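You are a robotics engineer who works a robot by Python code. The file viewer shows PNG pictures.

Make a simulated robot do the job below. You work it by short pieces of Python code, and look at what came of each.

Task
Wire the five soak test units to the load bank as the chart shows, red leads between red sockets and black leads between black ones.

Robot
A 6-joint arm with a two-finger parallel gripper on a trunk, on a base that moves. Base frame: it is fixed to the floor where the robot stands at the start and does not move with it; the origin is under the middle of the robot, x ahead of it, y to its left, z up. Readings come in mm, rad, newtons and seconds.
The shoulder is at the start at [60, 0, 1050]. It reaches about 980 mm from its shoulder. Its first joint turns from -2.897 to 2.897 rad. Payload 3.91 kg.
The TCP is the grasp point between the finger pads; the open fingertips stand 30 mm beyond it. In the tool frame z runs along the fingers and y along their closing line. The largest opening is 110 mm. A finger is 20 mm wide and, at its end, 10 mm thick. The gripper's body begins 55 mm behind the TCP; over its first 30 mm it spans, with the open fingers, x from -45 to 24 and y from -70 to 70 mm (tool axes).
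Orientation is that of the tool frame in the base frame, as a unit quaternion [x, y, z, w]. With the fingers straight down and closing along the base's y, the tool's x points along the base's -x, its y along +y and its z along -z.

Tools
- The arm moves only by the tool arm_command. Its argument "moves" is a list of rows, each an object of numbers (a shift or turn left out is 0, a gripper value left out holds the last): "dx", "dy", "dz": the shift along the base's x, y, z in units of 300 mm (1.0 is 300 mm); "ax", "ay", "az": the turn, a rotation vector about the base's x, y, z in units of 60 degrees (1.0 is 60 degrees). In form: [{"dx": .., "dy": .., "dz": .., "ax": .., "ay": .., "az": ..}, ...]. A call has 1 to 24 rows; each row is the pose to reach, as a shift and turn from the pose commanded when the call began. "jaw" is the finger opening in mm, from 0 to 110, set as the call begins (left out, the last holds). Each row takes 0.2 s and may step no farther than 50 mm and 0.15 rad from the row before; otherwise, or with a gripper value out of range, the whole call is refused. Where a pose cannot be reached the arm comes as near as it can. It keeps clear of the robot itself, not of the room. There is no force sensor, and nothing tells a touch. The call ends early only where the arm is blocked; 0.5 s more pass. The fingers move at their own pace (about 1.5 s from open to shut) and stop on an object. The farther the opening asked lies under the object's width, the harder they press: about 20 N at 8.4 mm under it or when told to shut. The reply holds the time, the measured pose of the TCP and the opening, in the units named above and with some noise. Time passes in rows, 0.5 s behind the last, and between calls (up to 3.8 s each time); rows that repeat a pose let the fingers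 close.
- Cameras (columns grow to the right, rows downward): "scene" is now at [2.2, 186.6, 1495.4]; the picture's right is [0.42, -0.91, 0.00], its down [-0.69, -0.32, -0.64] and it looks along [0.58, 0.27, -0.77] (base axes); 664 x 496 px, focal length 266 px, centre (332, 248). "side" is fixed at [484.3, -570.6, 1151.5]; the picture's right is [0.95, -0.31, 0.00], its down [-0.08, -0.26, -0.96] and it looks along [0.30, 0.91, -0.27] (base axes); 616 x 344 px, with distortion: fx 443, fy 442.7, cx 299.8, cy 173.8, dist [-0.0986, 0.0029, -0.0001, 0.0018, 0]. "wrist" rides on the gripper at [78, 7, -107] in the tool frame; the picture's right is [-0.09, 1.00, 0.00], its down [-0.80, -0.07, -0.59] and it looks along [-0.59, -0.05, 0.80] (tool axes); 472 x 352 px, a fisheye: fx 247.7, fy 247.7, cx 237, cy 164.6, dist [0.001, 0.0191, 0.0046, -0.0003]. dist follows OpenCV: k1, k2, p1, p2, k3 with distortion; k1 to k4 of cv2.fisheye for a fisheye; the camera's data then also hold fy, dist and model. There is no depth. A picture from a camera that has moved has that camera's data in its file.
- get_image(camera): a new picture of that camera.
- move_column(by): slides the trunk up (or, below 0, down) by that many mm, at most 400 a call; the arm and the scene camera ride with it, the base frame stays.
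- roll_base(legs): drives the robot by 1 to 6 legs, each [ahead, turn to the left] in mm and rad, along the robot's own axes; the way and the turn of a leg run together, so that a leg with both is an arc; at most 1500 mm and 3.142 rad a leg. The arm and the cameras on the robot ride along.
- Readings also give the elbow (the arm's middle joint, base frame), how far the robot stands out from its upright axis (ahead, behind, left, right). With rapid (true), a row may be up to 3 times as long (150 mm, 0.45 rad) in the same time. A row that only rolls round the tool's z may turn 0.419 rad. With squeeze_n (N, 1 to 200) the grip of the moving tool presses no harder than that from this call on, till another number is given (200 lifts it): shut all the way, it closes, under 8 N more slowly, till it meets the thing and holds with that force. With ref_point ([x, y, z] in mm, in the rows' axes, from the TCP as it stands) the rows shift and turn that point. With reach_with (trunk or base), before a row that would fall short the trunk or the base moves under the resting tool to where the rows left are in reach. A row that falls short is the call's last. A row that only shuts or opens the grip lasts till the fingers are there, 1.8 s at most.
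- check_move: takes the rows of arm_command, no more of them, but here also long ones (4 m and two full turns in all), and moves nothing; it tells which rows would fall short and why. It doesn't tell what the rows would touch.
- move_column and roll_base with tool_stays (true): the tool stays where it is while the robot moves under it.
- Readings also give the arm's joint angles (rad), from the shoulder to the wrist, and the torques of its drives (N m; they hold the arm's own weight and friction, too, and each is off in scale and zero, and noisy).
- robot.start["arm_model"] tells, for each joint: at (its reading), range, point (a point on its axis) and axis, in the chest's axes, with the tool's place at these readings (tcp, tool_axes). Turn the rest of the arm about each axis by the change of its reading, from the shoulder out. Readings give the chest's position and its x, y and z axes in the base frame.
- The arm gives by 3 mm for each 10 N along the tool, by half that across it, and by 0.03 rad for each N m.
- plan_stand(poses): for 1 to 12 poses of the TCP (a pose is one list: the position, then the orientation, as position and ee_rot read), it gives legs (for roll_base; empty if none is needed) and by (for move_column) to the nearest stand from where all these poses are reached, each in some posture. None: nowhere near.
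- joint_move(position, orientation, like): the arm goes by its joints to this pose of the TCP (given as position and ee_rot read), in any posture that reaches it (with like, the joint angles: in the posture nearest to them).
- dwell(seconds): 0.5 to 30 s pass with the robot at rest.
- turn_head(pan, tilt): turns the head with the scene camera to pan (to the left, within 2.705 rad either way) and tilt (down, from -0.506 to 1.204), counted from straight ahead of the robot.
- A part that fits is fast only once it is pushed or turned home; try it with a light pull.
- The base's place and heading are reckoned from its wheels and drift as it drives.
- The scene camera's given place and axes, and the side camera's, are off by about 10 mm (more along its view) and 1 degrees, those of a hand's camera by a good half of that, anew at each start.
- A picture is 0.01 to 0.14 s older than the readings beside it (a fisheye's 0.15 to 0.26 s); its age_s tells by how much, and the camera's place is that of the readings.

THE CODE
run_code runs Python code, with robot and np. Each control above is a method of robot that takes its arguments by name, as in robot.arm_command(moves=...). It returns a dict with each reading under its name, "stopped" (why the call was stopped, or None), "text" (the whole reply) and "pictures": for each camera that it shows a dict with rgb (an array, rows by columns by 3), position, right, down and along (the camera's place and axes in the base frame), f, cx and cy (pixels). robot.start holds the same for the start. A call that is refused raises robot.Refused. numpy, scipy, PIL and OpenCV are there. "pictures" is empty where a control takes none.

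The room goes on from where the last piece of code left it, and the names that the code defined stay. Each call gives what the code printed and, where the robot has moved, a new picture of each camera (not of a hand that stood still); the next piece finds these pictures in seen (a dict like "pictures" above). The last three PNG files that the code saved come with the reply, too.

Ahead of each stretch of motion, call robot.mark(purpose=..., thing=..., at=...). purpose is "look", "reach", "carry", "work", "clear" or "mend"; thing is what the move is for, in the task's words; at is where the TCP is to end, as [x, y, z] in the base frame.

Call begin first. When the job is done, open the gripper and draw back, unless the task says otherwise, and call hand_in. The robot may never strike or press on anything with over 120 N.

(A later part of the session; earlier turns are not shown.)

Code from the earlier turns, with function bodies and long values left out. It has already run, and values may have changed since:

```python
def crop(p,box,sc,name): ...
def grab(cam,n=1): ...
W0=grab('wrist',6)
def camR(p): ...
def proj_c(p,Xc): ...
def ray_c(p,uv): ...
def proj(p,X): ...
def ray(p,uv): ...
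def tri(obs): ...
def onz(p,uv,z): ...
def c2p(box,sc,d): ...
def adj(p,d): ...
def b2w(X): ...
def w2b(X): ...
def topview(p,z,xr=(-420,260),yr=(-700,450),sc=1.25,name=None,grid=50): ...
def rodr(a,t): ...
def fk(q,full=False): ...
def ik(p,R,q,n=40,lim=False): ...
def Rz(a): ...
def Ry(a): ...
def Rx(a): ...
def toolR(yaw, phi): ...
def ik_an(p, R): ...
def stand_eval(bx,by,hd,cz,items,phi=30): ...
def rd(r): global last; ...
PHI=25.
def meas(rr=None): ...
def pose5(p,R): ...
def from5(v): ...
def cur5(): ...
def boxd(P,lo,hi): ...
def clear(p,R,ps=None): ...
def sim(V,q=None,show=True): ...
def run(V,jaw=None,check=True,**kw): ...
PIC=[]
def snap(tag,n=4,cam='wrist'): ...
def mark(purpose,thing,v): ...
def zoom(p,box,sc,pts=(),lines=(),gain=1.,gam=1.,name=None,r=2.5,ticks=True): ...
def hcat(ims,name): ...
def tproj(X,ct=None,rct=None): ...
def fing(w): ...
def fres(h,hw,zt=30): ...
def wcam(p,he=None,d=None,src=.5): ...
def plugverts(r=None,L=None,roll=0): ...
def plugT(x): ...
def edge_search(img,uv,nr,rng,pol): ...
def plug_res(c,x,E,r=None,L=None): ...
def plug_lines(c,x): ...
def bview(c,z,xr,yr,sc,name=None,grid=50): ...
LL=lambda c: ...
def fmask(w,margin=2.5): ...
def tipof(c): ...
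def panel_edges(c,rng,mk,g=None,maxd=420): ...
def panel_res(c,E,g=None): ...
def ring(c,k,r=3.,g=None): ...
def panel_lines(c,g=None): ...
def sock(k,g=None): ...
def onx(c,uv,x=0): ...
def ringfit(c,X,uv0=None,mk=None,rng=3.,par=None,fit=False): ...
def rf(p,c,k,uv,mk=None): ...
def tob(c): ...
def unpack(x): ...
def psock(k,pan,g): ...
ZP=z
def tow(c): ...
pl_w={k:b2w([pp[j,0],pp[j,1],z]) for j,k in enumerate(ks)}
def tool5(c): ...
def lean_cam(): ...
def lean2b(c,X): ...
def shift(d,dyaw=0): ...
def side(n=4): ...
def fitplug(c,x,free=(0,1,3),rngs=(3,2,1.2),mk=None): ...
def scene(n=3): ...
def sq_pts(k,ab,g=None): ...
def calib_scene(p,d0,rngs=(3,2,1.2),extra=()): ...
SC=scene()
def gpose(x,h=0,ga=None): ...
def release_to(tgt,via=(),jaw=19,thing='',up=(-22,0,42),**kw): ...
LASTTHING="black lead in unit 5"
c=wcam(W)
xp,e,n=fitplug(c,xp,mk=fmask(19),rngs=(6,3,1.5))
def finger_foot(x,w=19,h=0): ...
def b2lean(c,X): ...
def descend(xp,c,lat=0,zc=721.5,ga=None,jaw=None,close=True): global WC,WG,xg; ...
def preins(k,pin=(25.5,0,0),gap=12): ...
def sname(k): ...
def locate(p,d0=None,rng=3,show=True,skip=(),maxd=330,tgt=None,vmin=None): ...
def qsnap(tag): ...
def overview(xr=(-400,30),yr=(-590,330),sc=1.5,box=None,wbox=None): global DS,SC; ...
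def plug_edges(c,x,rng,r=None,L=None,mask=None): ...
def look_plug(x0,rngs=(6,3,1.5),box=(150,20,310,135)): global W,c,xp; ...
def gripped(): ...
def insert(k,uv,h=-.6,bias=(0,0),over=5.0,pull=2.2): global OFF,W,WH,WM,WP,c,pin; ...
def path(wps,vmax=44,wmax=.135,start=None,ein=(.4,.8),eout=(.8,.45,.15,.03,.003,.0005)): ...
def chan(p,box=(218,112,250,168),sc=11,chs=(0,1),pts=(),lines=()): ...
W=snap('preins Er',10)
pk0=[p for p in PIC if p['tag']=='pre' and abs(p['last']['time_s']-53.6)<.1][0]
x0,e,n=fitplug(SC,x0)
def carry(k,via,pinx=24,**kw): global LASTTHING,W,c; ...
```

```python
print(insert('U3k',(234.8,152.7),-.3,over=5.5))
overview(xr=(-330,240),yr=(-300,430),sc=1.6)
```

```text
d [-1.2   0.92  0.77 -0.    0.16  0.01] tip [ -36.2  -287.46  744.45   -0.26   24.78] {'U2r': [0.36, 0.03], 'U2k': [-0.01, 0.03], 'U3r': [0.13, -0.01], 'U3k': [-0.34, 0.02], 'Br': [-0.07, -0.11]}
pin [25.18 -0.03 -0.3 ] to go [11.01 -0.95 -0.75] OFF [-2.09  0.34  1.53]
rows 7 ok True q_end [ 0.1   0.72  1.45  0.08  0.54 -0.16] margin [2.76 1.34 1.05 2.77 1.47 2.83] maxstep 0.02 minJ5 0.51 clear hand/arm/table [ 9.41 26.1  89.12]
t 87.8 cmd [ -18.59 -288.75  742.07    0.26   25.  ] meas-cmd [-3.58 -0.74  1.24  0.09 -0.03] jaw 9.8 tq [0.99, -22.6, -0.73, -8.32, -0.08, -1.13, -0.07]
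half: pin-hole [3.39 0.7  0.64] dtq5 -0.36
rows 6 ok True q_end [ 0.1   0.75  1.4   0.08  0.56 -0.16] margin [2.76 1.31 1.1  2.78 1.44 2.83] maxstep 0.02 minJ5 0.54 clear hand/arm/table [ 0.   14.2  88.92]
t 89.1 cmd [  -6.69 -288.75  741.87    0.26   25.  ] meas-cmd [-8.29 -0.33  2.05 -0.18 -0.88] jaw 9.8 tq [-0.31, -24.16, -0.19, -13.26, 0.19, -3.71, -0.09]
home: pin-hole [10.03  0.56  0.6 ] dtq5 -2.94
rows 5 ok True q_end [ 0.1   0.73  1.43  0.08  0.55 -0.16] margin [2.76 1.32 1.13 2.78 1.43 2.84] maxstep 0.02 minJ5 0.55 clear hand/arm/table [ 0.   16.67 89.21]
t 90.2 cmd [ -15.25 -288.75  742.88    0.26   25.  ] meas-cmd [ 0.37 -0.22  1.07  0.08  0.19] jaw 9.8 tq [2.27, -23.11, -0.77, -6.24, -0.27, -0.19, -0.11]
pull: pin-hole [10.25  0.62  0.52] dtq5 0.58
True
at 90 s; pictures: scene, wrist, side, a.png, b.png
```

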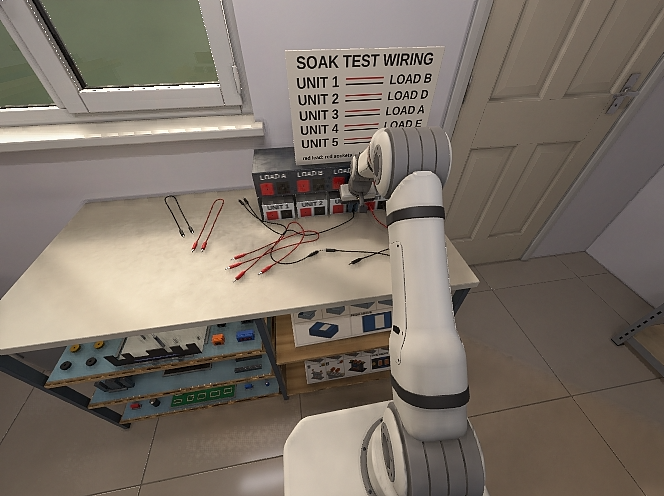

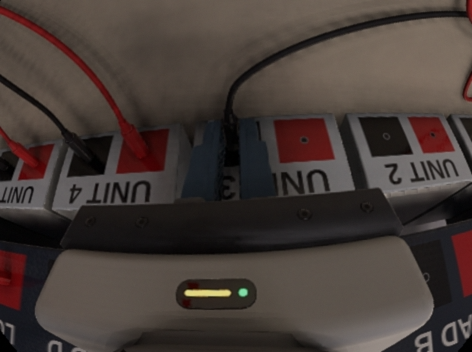

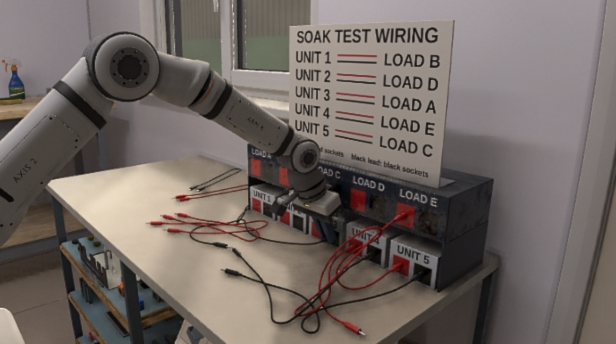

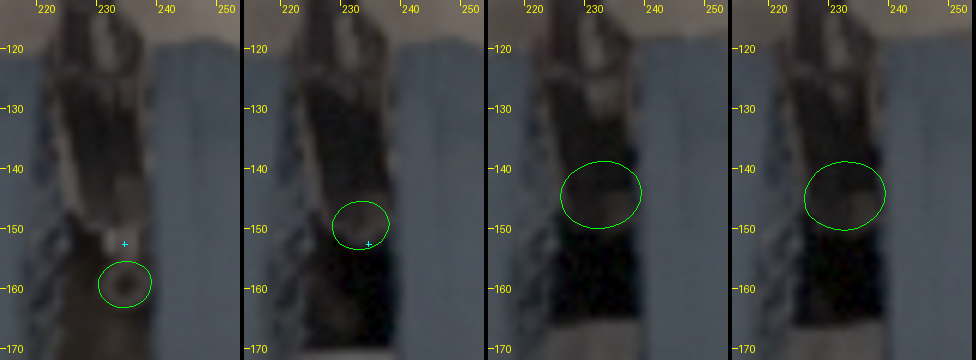

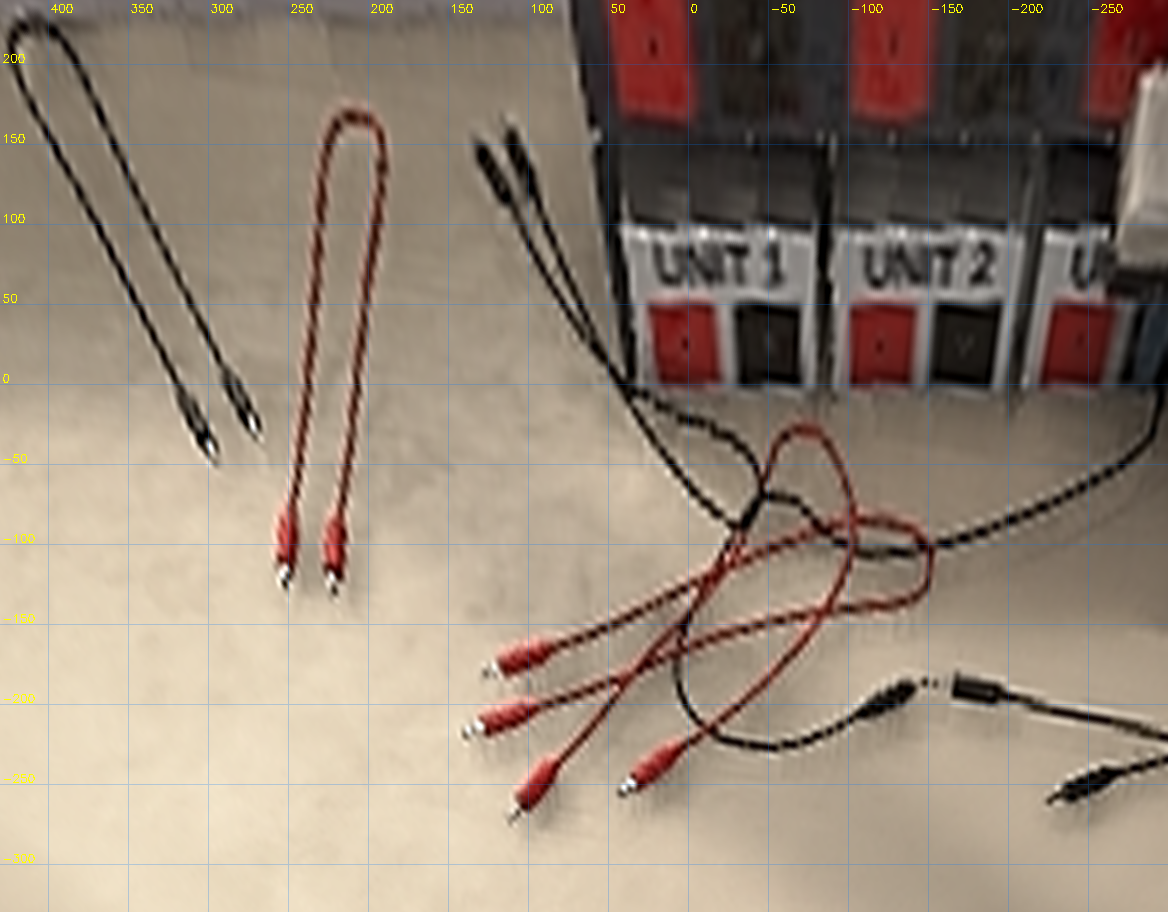

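```python
x0,e,n=fitplug(SC,[-249,34,ZP,125]); print(x0,e,n)
release_to(gpose(x0,38),via=[(-135,-130,810,62,PHI)],thing='red lead for unit 3')
look_plug(x0)
```

```text
[-248.71   32.81  724.58  124.01    0.  ] 0.4046212119859073 19
t 90.8 cmd [ -15.25 -288.75  742.88    0.26   25.  ] meas-cmd [-1.   -2.01 -0.23  0.08  0.19] jaw 19.0 tq [0.37, -24.26, -0.84, -8.26, -0.09, -0.57, 0.0]
rows 23 ok True q_end [-0.3   0.59  1.63  0.47  1.11 -2.12] margin [2.57 1.34 0.9  2.33 0.9  0.88] maxstep 0.18 minJ5 0.55 clear hand/arm/table [ 13.21  29.9  105.6 ]
t 95.6 cmd [-241.72   22.45  762.58  124.01   25.  ] meas-cmd [-2.   -1.45  1.1  -0.13 -0.14] jaw 19.0 tq [0.96, -20.71, -0.6, -7.56, 0.37, 0.13, -0.04]
cam in tool (meas) [  79.07    6.85 -104.99] (cmd) [  78.35    9.76 -106.19] rot [0.02 0.08 0.03] [-0.1   0.25  0.05]
plug [-248.91   32.31  724.58  125.22    0.  ] rms 0.28 61 tip [-243.6    21.16  762.9   123.85   24.87] pitch-free [-248.63   31.9   724.58  124.83   -3.47]
at 96 s; pictures: scene, wrist, side, a.png
```

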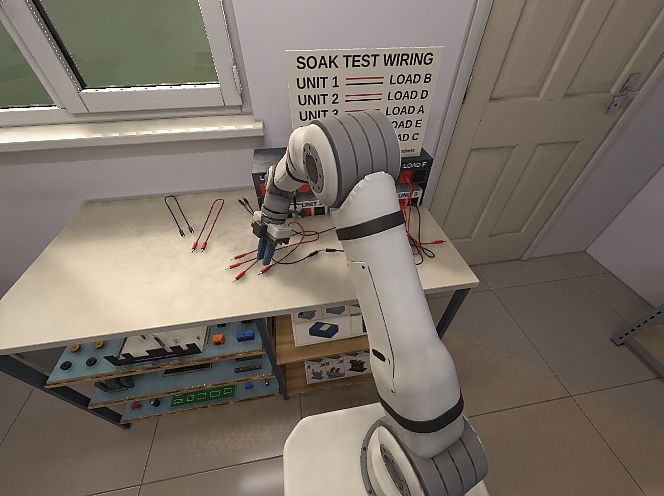

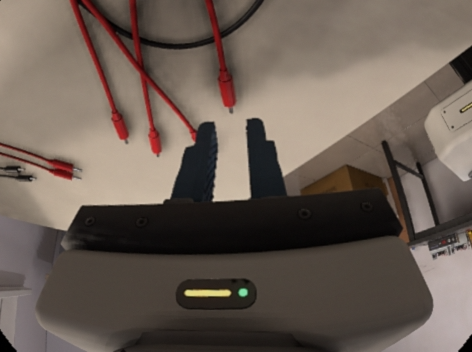

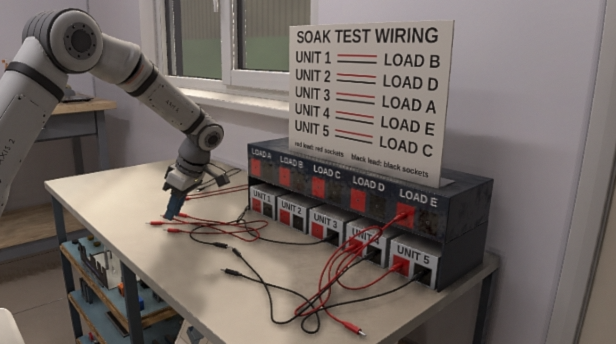

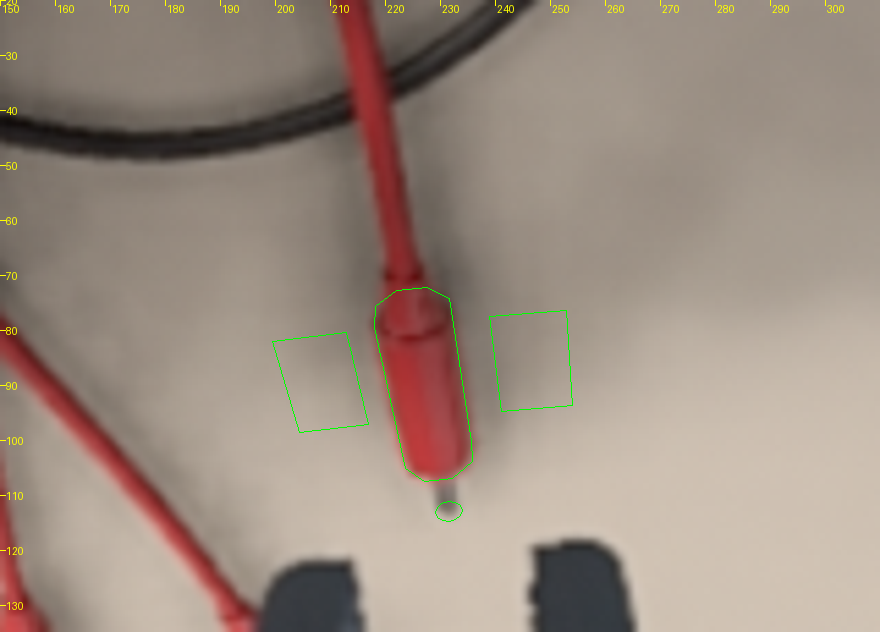

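```python
cg=descend(xp,c,lat=0,zc=721.0,ga=13)
if gripped(): carry('U3r',[cur5()+[8,-10,45,-5,0],(-165,-85,870,68,PHI),(-75,-215,815,14,PHI),(-46,-237,765,1,PHI)])
overview()
```

```text
rows 8 ok True q_end [-0.3   0.66  1.64  0.48  1.05 -2.17] margin [2.57 1.4  0.93 2.38 0.9  0.83] maxstep 0.02 minJ5 1.05 clear hand/arm/table [135.49 125.52  68.05]
t 97.3 cmd [-239.53   22.97  721.    125.22   25.  ] meas-cmd [-1.48 -1.93  2.39 -0.02 -0.09] jaw 19.0 tq [1.0, -18.66, -0.9, -5.95, -0.07, -0.24, -0.1]
cam in tool (meas) [  78.06    6.8  -106.73] (cmd) [  77.49    9.37 -109.3 ] rot [ 0.1  -0.03  0.08] [0.02 0.05 0.19]
tip [-241.08   21.28  723.7   125.24   24.96] plug [-248.31   31.5   724.58  124.87    0.  ] rms 0.61 62 in hand [12.52  0.01  0.9 ] dyaw -0.4
t 98.1 cmd [-239.53   22.97  721.    125.22   25.  ] meas-cmd [-1.5  -2.52  2.91  0.01 -0.01] jaw 9.5 tq [0.21, -18.47, -0.56, -6.36, 0.28, -0.69, -0.08]
cam in tool (meas) [  77.66    7.79 -105.15] (cmd) [  77.49   10.42 -108.31] rot [ 0.01 -0.08  0.  ] [ 0.   -0.09  0.  ]
rows 23 ok True q_end [ 0.02  0.68  1.53  0.01  0.5  -0.03] margin [2.57 1.38 0.9  2.37 0.9  0.83] maxstep 0.19 minJ5 0.50 clear hand/arm/table [24.85 41.42 84.73]
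t 103.1 cmd [ -33.91 -238.23  743.27    0.     25.  ] meas-cmd [-0.58 -1.26 -0.52  0.23 -0.27] jaw 9.5 tq [0.88, -23.11, -0.65, -8.11, -0.02, -0.55, -0.03]
cam in tool (meas) [  79.38    5.42 -106.47] (cmd) [  79.51    3.5  -106.63] rot [ 0.1  -0.05 -0.08] [-0.18 -0.27 -0.03]
d [-1.62  2.62  1.83 -0.01 -0.01  0.08] tip [ -36.41 -237.58  744.5     0.31   24.8 ] {'U1k': [-0.04, -0.04], 'U2r': [0.25, 0.05], 'U2k': [-0.07, -0.01]}
at 103 s; pictures: scene, wrist, side, a.png, b.png
```

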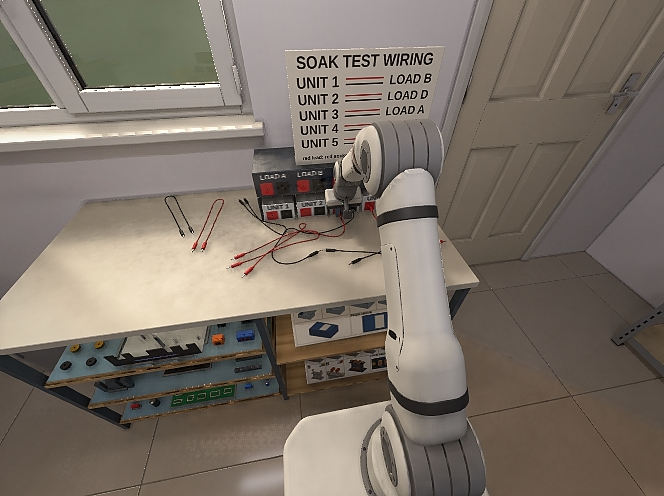

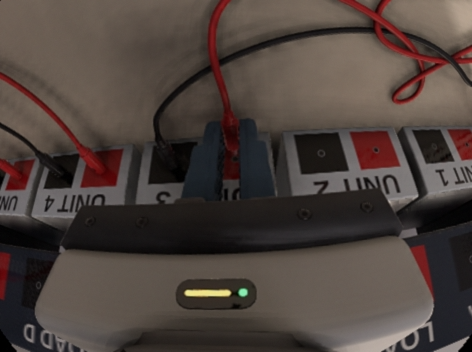

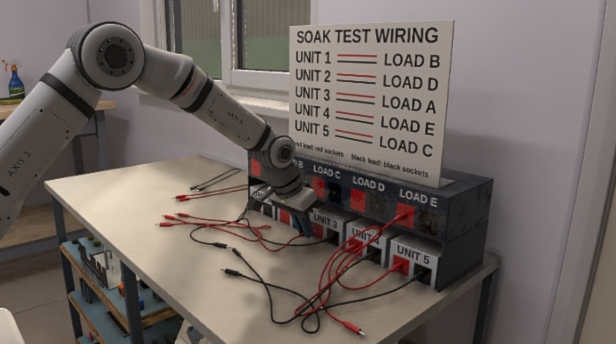

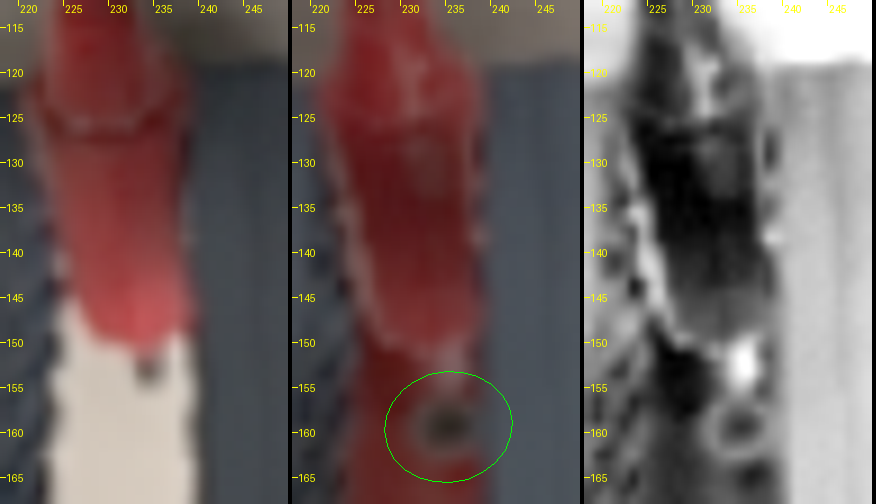

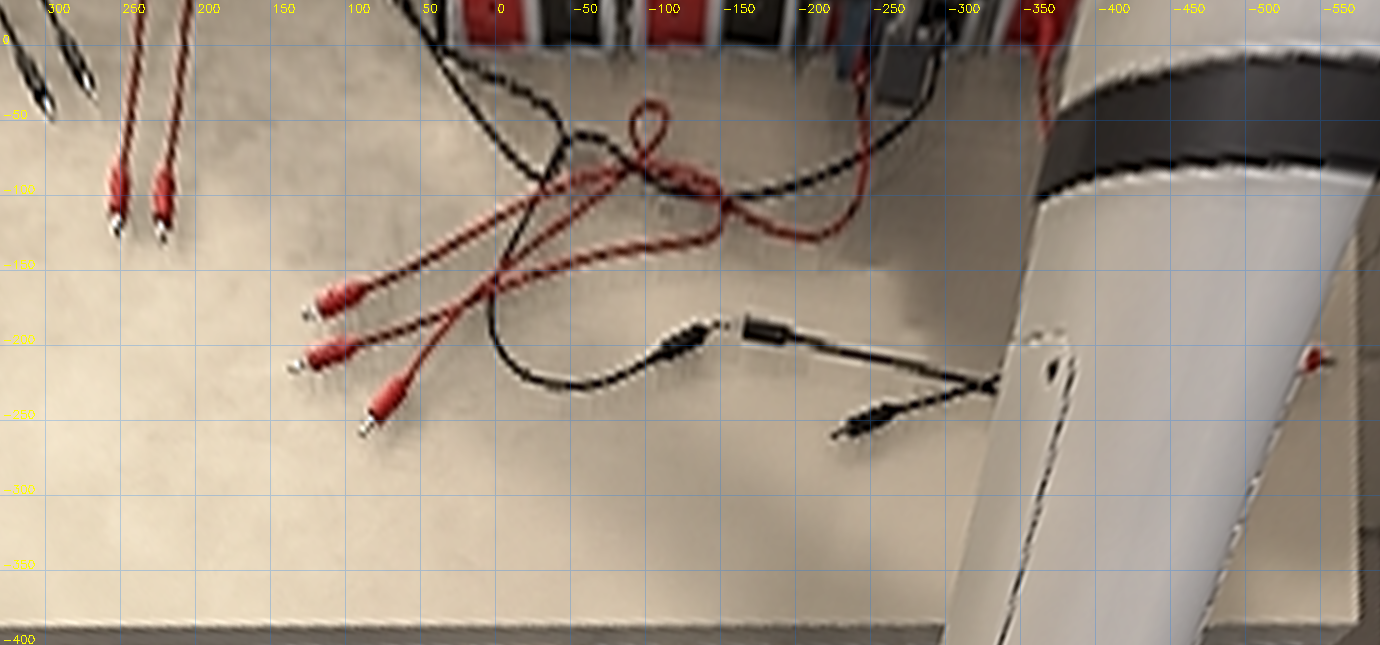

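```python
print(insert('U3r',(235.1,152.8),-.6,over=5.5))
DS=side(6); zoom(DS,(200,195,450,344),5.5,name='b.png',ticks=True);
```

```text
d [-1.43  2.68  1.63  0.04 -0.01  0.1 ] tip [ -36.22 -237.49  744.31    0.33   24.8 ] {'U1k': [-0.03, -0.07], 'U2r': [0.25, 0.06], 'U2k': [-0.1, 0.04], 'U3r': [0.01, -0.04]}
pin [25.85  0.15 -0.6 ] to go [10.38 -0.7  -0.32] OFF [-2.31  0.73  1.04]
rows 6 ok True q_end [ 0.02  0.71  1.47  0.01  0.53 -0.02] margin [2.84 1.35 1.03 2.84 1.48 2.96] maxstep 0.02 minJ5 0.51 clear hand/arm/table [ 9.82 26.54 89.9 ]
t 105.0 cmd [ -19.03 -238.92  742.85   -0.33   25.  ] meas-cmd [-2.06  0.26  0.6   0.1  -0.27] jaw 9.5 tq [0.95, -22.87, -0.63, -8.83, -0.13, -1.14, 0.01]
half: pin-hole [3.2  0.04 0.19] dtq5 -0.59
rows 6 ok True q_end [ 0.02  0.74  1.41  0.01  0.55 -0.02] margin [2.84 1.32 1.09 2.85 1.45 2.98] maxstep 0.02 minJ5 0.53 clear hand/arm/table [ 0.   14.64 89.7 ]
t 106.2 cmd [  -7.13 -238.92  742.65   -0.33   25.  ] meas-cmd [-7.19 -0.54  0.6   0.18 -1.22] jaw 9.5 tq [1.83, -24.15, -0.74, -13.69, -0.16, -3.7, 0.03]
home: pin-hole [10.78  0.05 -0.46] dtq5 -3.15
rows 5 ok True q_end [ 0.02  0.72  1.45  0.01  0.54 -0.01] margin [2.84 1.33 1.12 2.85 1.43 2.98] maxstep 0.03 minJ5 0.54 clear hand/arm/table [ 0.18 16.89 89.71]
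t 107.3 cmd [ -14.94 -238.92  742.68   -0.33   25.  ] meas-cmd [ 0.8  -0.69  0.38  0.11  0.19] jaw 9.5 tq [1.79, -23.17, -0.79, -6.51, -0.22, 0.11, 0.06]
pull: pin-hole [10.96  0.09 -0.24] dtq5 0.66
True
at 107 s; pictures: scene, wrist, side, a.png, b.png
```

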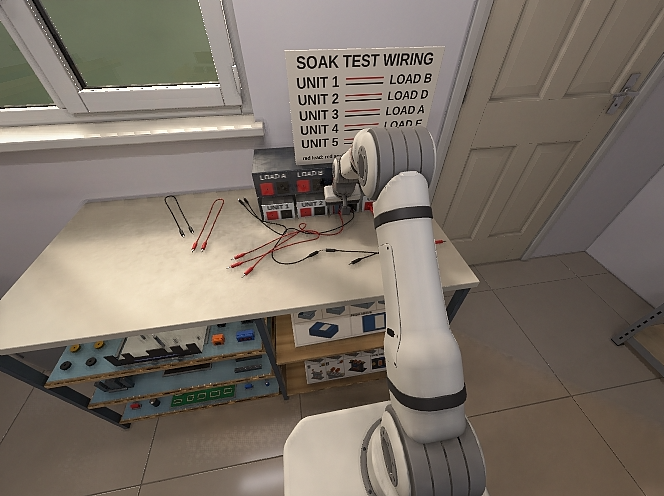

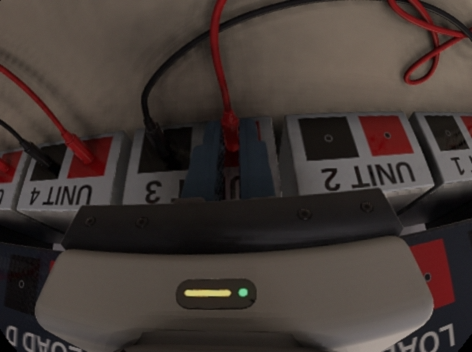

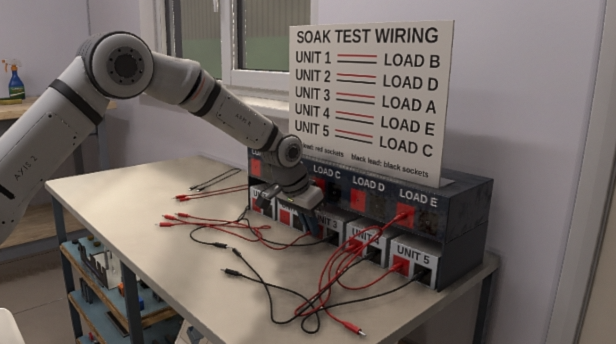

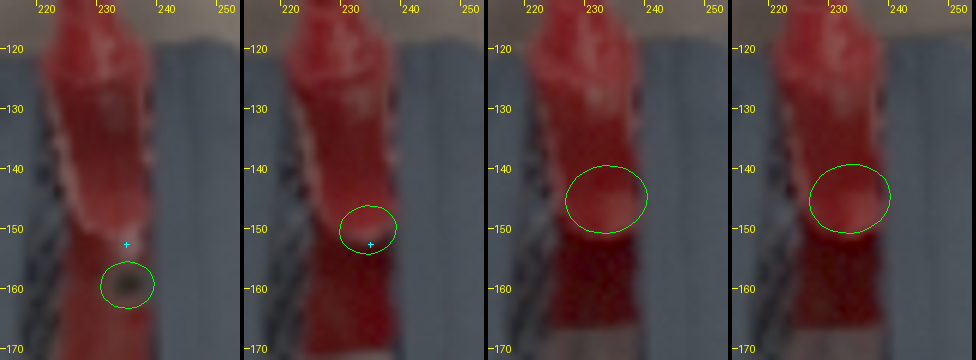

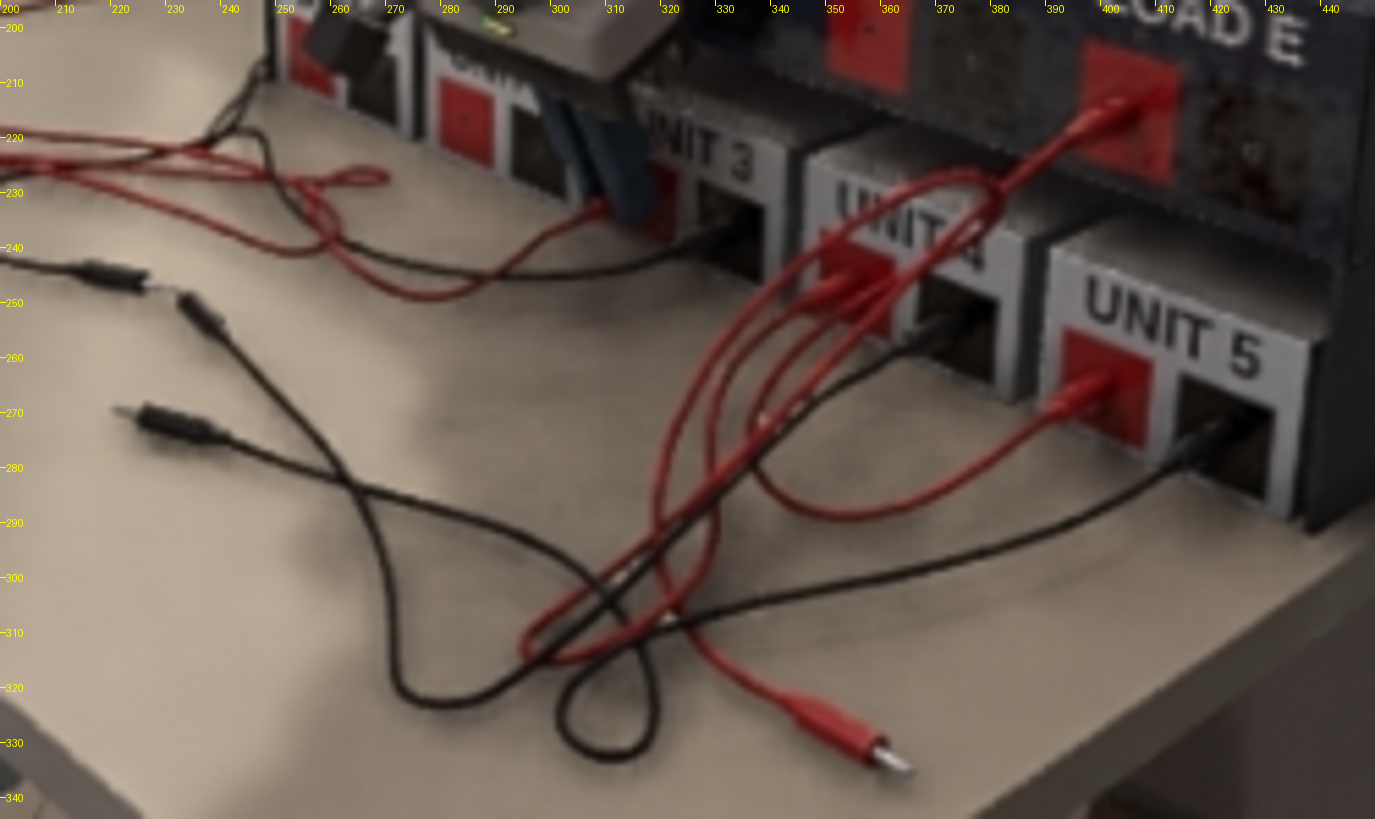

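```python
x0=np.r_[onz(DS,(358,330.5),ZP)[0],-95]; x0,e,n=fitplug(DS,x0); print(x0,e,n, fitplug(DS,x0,free=(0,1,3,4)))
release_to(gpose(x0,40),via=[(-110,-330,850,-28,PHI),(-195,-490,830,-78,PHI)],thing="free plug of unit 5's red lead")
look_plug(x0)
```

```text
[-210.94 -545.72  724.58  -90.      0.  ] 0.44426621434743246 30 (array([-210.93, -545.8 ,  724.58,  -89.43,   -0.5 ]), np.float64(0.4493346911165042), 30)
t 108.1 cmd [ -14.94 -238.92  742.68   -0.33   25.  ] meas-cmd [-0.44 -0.99  0.18  0.11  0.19] jaw 18.5 tq [0.61, -23.32, -0.62, -8.57, -0.14, -0.56, 0.0]
rows 19 ok True q_end [ 0.37  0.56  1.67 -0.56  0.83  1.57] margin [2.49 1.35 0.86 2.3  1.13 1.43] maxstep 0.16 minJ5 0.53 clear hand/arm/table [ 13.02  29.73 105.38]
t 112.0 cmd [-210.94 -533.22  764.58  -90.     25.  ] meas-cmd [-1.14 -0.33 -0.06  0.16  0.05] jaw 18.5 tq [0.51, -20.83, -0.88, -7.42, -0.39, -0.22, -0.07]
cam in tool (meas) [  77.18    6.18 -104.65] (cmd) [  77.05    4.96 -104.37] rot [-0.04 -0.02 -0.15] [ 0.03 -0.09  0.08]
plug [-211.62 -546.93  724.58  -90.71    0.  ] rms 0.35 60 tip [-212.43 -534.53  763.93  -89.86   25.04] pitch-free [-211.62 -546.58  724.58  -90.83   -2.26]
at 112 s; pictures: scene, wrist, side, a.png
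```

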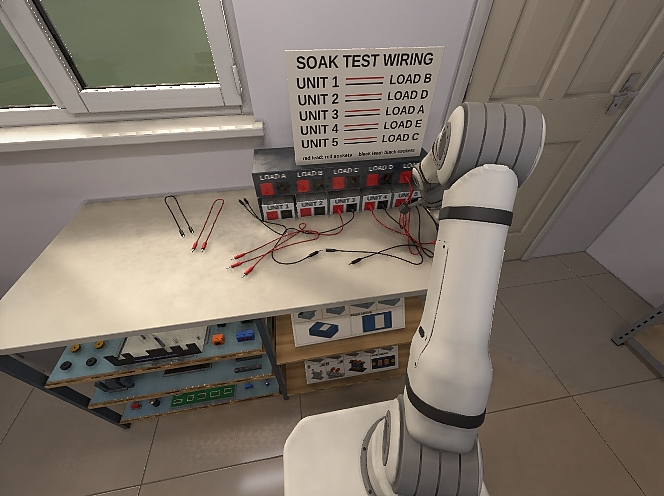

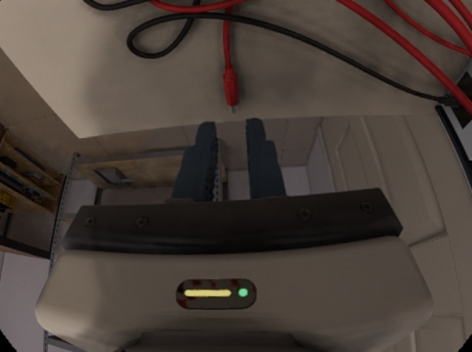

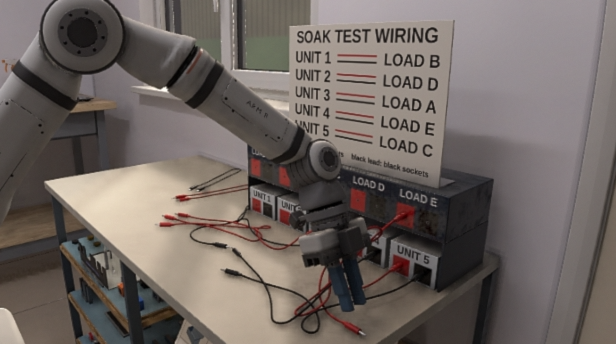

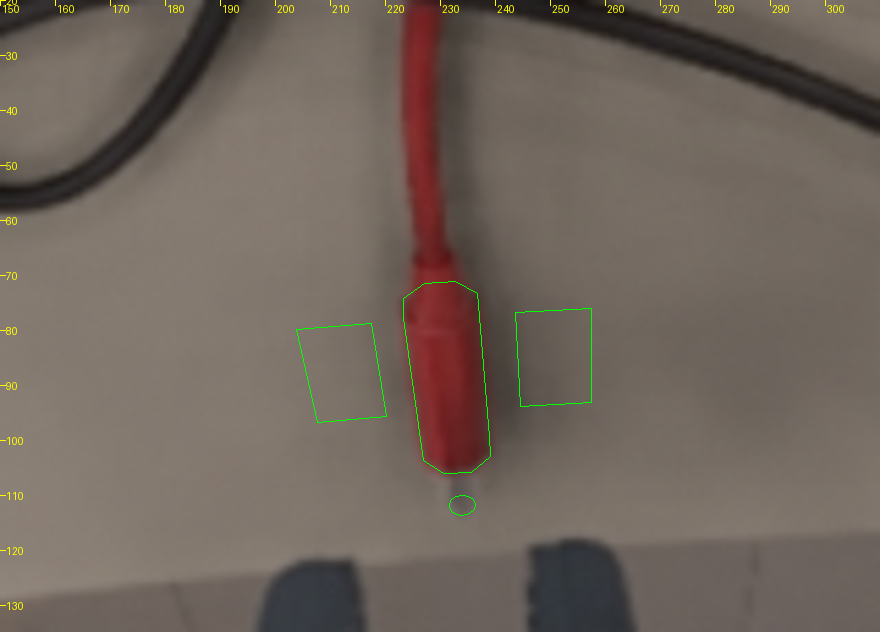

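```python
cg=descend(xp,c,lat=0,zc=721.0,ga=13)
if gripped():
    mark('carry',"red lead to load C's red socket",np.r_[sock('Cr')-[15,0,0],0,PHI])
    run(path([cur5()+[0,-8,45,3,0],(-185,-490,835,-62,PHI),(-140,-370,855,-22,PHI)],vmax=36,eout=(.7,.3,.1)))
    DS=side(4); zoom(DS,(200,165,450,344),5,name='a.png');
```

```text
rows 8 ok True q_end [ 0.37  0.63  1.69 -0.61  0.76  1.65] margin [2.48 1.43 0.88 2.25 1.18 1.35] maxstep 0.03 minJ5 0.76 clear hand/arm/table [139.   150.91  68.05]
t 113.7 cmd [-209.97 -532.63  721.    -90.71   25.  ] meas-cmd [-0.8  -1.24  2.92  0.07  0.06] jaw 18.6 tq [0.19, -18.46, -0.89, -5.48, 0.08, -0.34, 0.02]
cam in tool (meas) [  76.41    7.05 -106.37] (cmd) [  74.19    6.1  -108.42] rot [ 0.1  -0.06 -0.04] [ 0.15 -0.12 -0.01]
tip [-210.69 -534.93  724.42  -90.63   25.11] plug [-211.53 -548.62  724.58  -89.51    0.  ] rms 0.89 62 in hand [13.7  -0.69  0.14] dyaw 1.1
t 114.5 cmd [-209.97 -532.63  721.    -90.71   25.  ] meas-cmd [-1.19 -0.92  2.96  0.06  0.21] jaw 9.9 tq [0.03, -17.91, -0.54, -6.32, 0.02, -0.52, -0.04]
cam in tool (meas) [  77.69    6.91 -105.66] (cmd) [  76.1     5.64 -107.66] rot [-0.    0.   -0.06] [ 0.21 -0.05 -0.01]
rows 13 ok True q_end [ 0.21  0.35  1.74 -0.13  0.63  0.27] margin [2.47 1.44 0.82 2.25 1.2  1.36] maxstep 0.15 minJ5 0.63 clear hand/arm/table [122.23 151.58  81.35]
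t 117.5 cmd [-140. -370.  855.  -22.   25.] meas-cmd [-0.74 -0.22  1.    0.24 -0.04] jaw 9.8 tq [0.98, -17.3, -0.57, -8.71, 0.04, -0.69, -0.08]
at 118 s; pictures: scene, wrist, side, a.png
```

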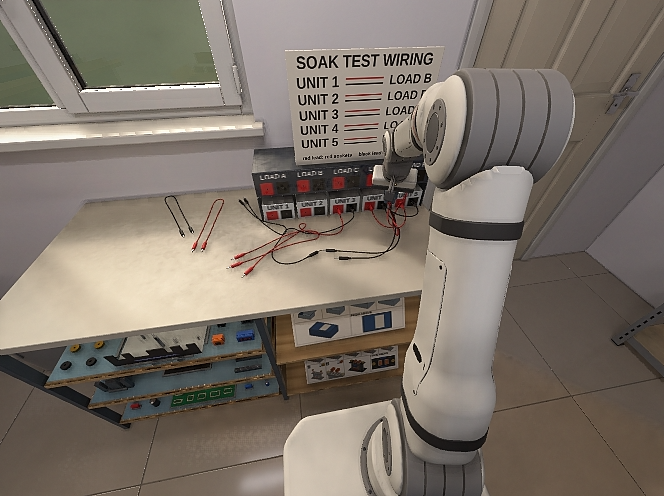

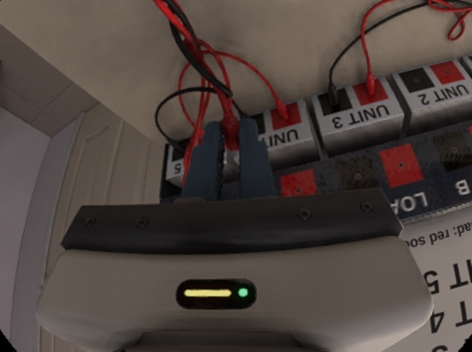

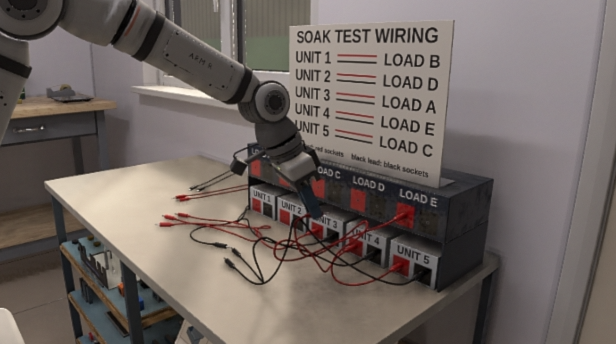

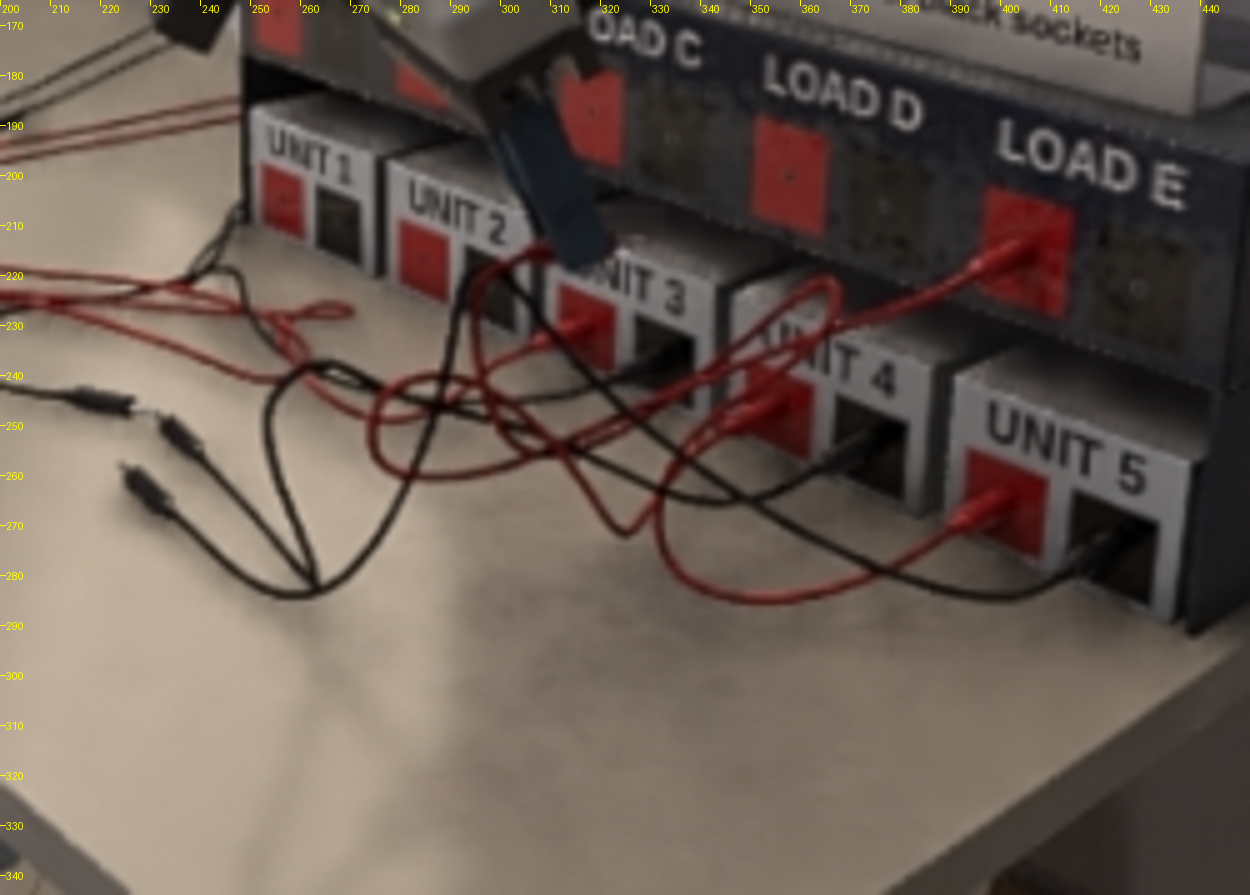

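```python
carry('Cr',[(-85,-275,853,-6,PHI)],pinx=25,vmax=30)
DS=side(4); zoom(DS,(200,165,450,344),5,name='b.png');
```

```text
rows 11 ok True q_end [ 0.02  0.56  1.42  0.01  0.73 -0.02] margin [2.65 1.5  0.82 2.74 1.28 2.74] maxstep 0.07 minJ5 0.62 clear hand/arm/table [ 25.92  68.48 197.29]
t 119.8 cmd [ -34.98 -238.89  850.24   -0.     25.  ] meas-cmd [-0.87 -0.33 -0.11  0.02  0.09] jaw 9.8 tq [0.83, -22.33, -0.49, -8.83, -0.03, -0.68, 0.02]
cam in tool (meas) [  77.78    4.58 -106.42] (cmd) [  78.84    3.93 -106.58] rot [-0.04  0.01 -0.02] [ 0.04 -0.1  -0.17]
d [-2.16  1.85  1.54 -0.03  0.   -0.05] tip [ -37.69 -238.62  851.75   -0.03   25.08] {'U1k': [0.22, -0.07], 'U2r': [0.33, 0.05], 'U2k': [0.07, 0.14], 'Ak': [-0.19, -0.23], 'Br': [-0.11, -0.0], 'Dr': [0.01, 0.02], 'Dk': [-0.14, 0.01]}
at 121 s; pictures: scene, wrist, side, a.png, b.png
```

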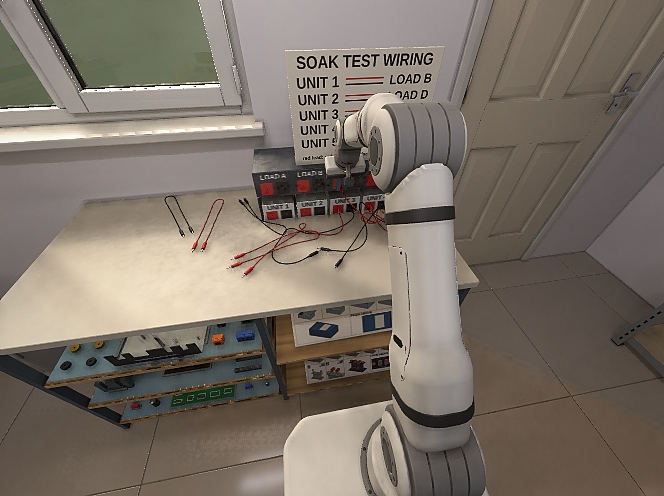

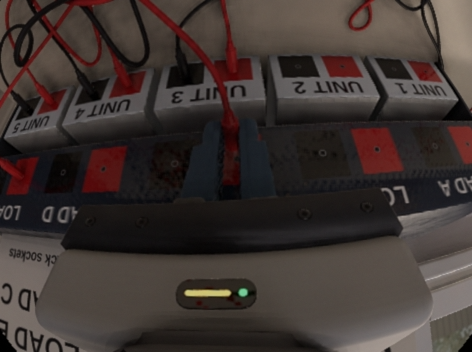

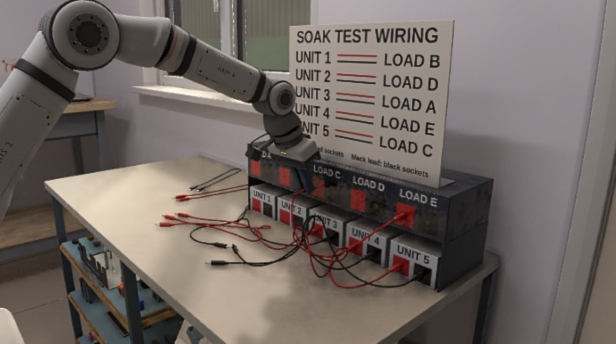

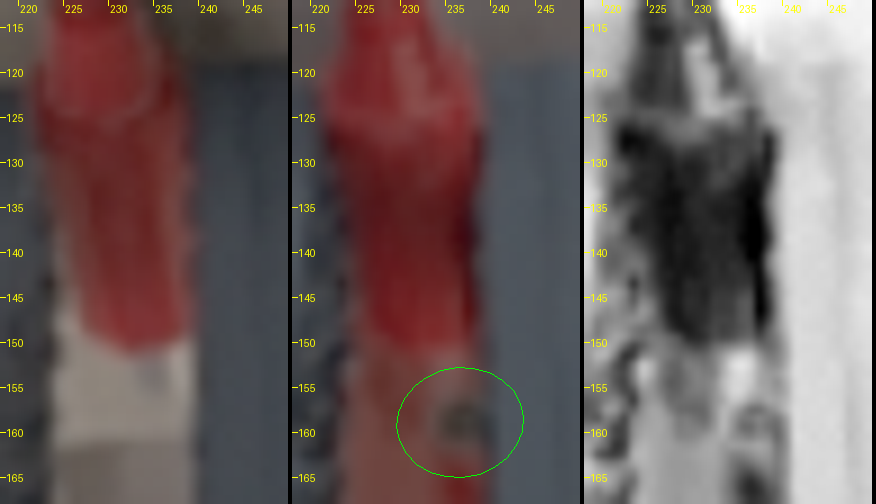

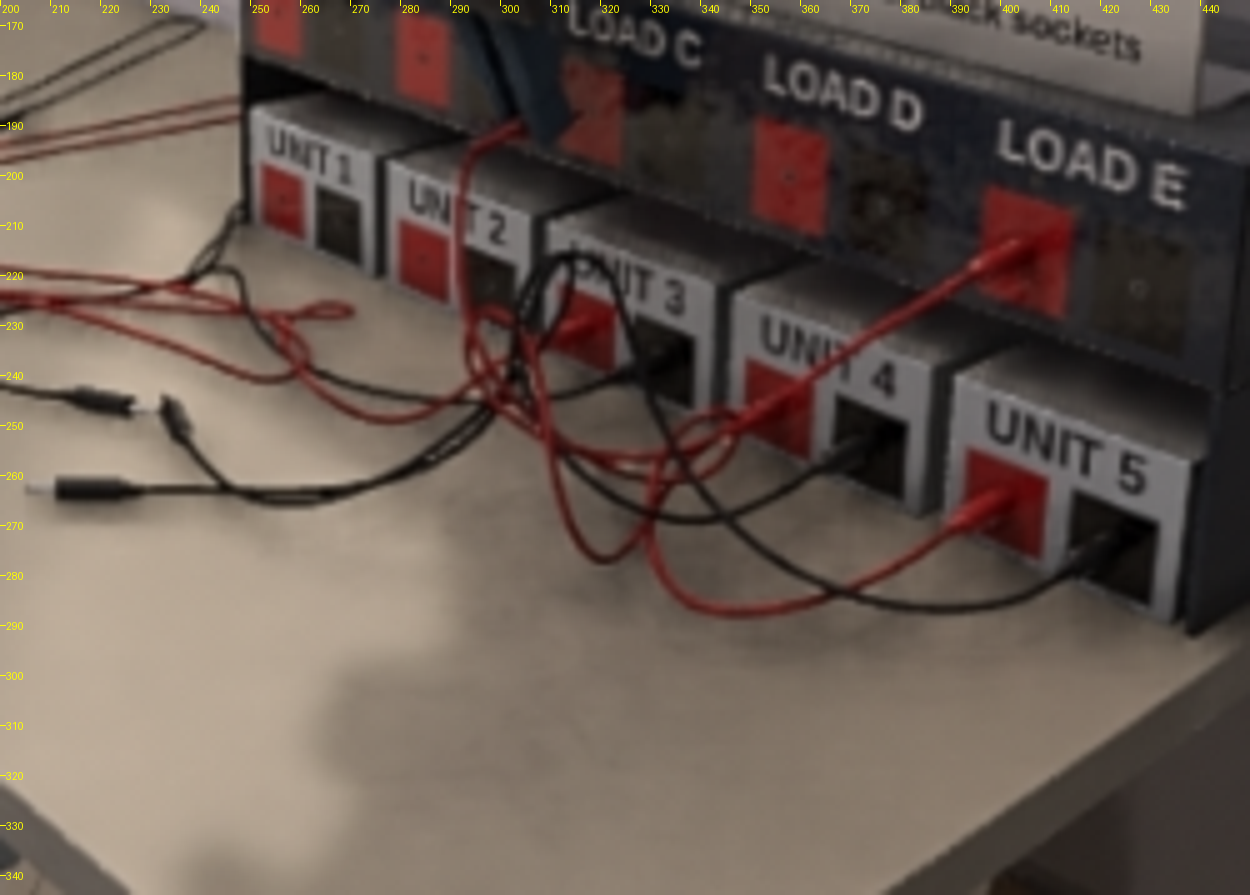

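```python
print(insert('Cr',(235.0,153.2),-.3,over=5.5))
overview(box=(180,165,450,320))
```

```text
d [-2.16  1.85  1.54 -0.03  0.   -0.05] tip [ -37.69 -238.62  851.75   -0.03   25.08] {'U1k': [0.22, -0.07], 'U2r': [0.33, 0.05], 'U2k': [0.07, 0.14], 'Ak': [-0.19, -0.23], 'Br': [-0.11, -0.0], 'Dr': [0.01, 0.02], 'Dk': [-0.14, 0.01]}
pin [25.91  0.06 -0.3 ] to go [11.5   0.41 -1.7 ] OFF [-2.72  0.28  1.51]
rows 7 ok True q_end [ 0.02  0.6   1.35  0.01  0.75 -0.02] margin [2.84 1.46 1.14 2.85 1.25 2.97] maxstep 0.02 minJ5 0.73 clear hand/arm/table [  9.9   52.49 195.49]
t 122.5 cmd [ -18.98 -238.48  848.44    0.03   25.  ] meas-cmd [-1.69 -0.83  0.14 -0.05 -0.17] jaw 9.8 tq [1.08, -20.73, -0.98, -9.8, 0.02, -1.56, -0.05]
half: pin-hole [3.32 0.14 0.99] dtq5 -0.88
rows 6 ok True q_end [ 0.02  0.63  1.3   0.01  0.78 -0.02] margin [2.84 1.43 1.21 2.85 1.23 2.98] maxstep 0.02 minJ5 0.76 clear hand/arm/table [  0.    40.59 195.29]
t 123.8 cmd [  -7.08 -238.48  848.24    0.03   25.  ] meas-cmd [-9.51 -0.89  2.86 -0.08 -1.01] jaw 9.9 tq [0.47, -21.76, -0.51, -13.81, 0.11, -4.37, -0.07]
home: pin-hole [9.42 0.08 0.79] dtq5 -3.69
rows 5 ok True q_end [ 0.02  0.61  1.33  0.01  0.77 -0.02] margin [2.84 1.43 1.24 2.85 1.21 2.98] maxstep 0.02 minJ5 0.77 clear hand/arm/table [  0.65  43.24 195.67]
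t 124.9 cmd [ -16.25 -238.48  849.55    0.03   25.  ] meas-cmd [ 0.5  -0.58  1.21 -0.12  0.21] jaw 9.8 tq [-0.39, -23.57, -0.87, -7.63, -0.04, 0.22, -0.02]
pull: pin-hole [9.39 0.07 0.83] dtq5 0.90
True
at 125 s; pictures: scene, wrist, side, a.png, b.png, c.png
```

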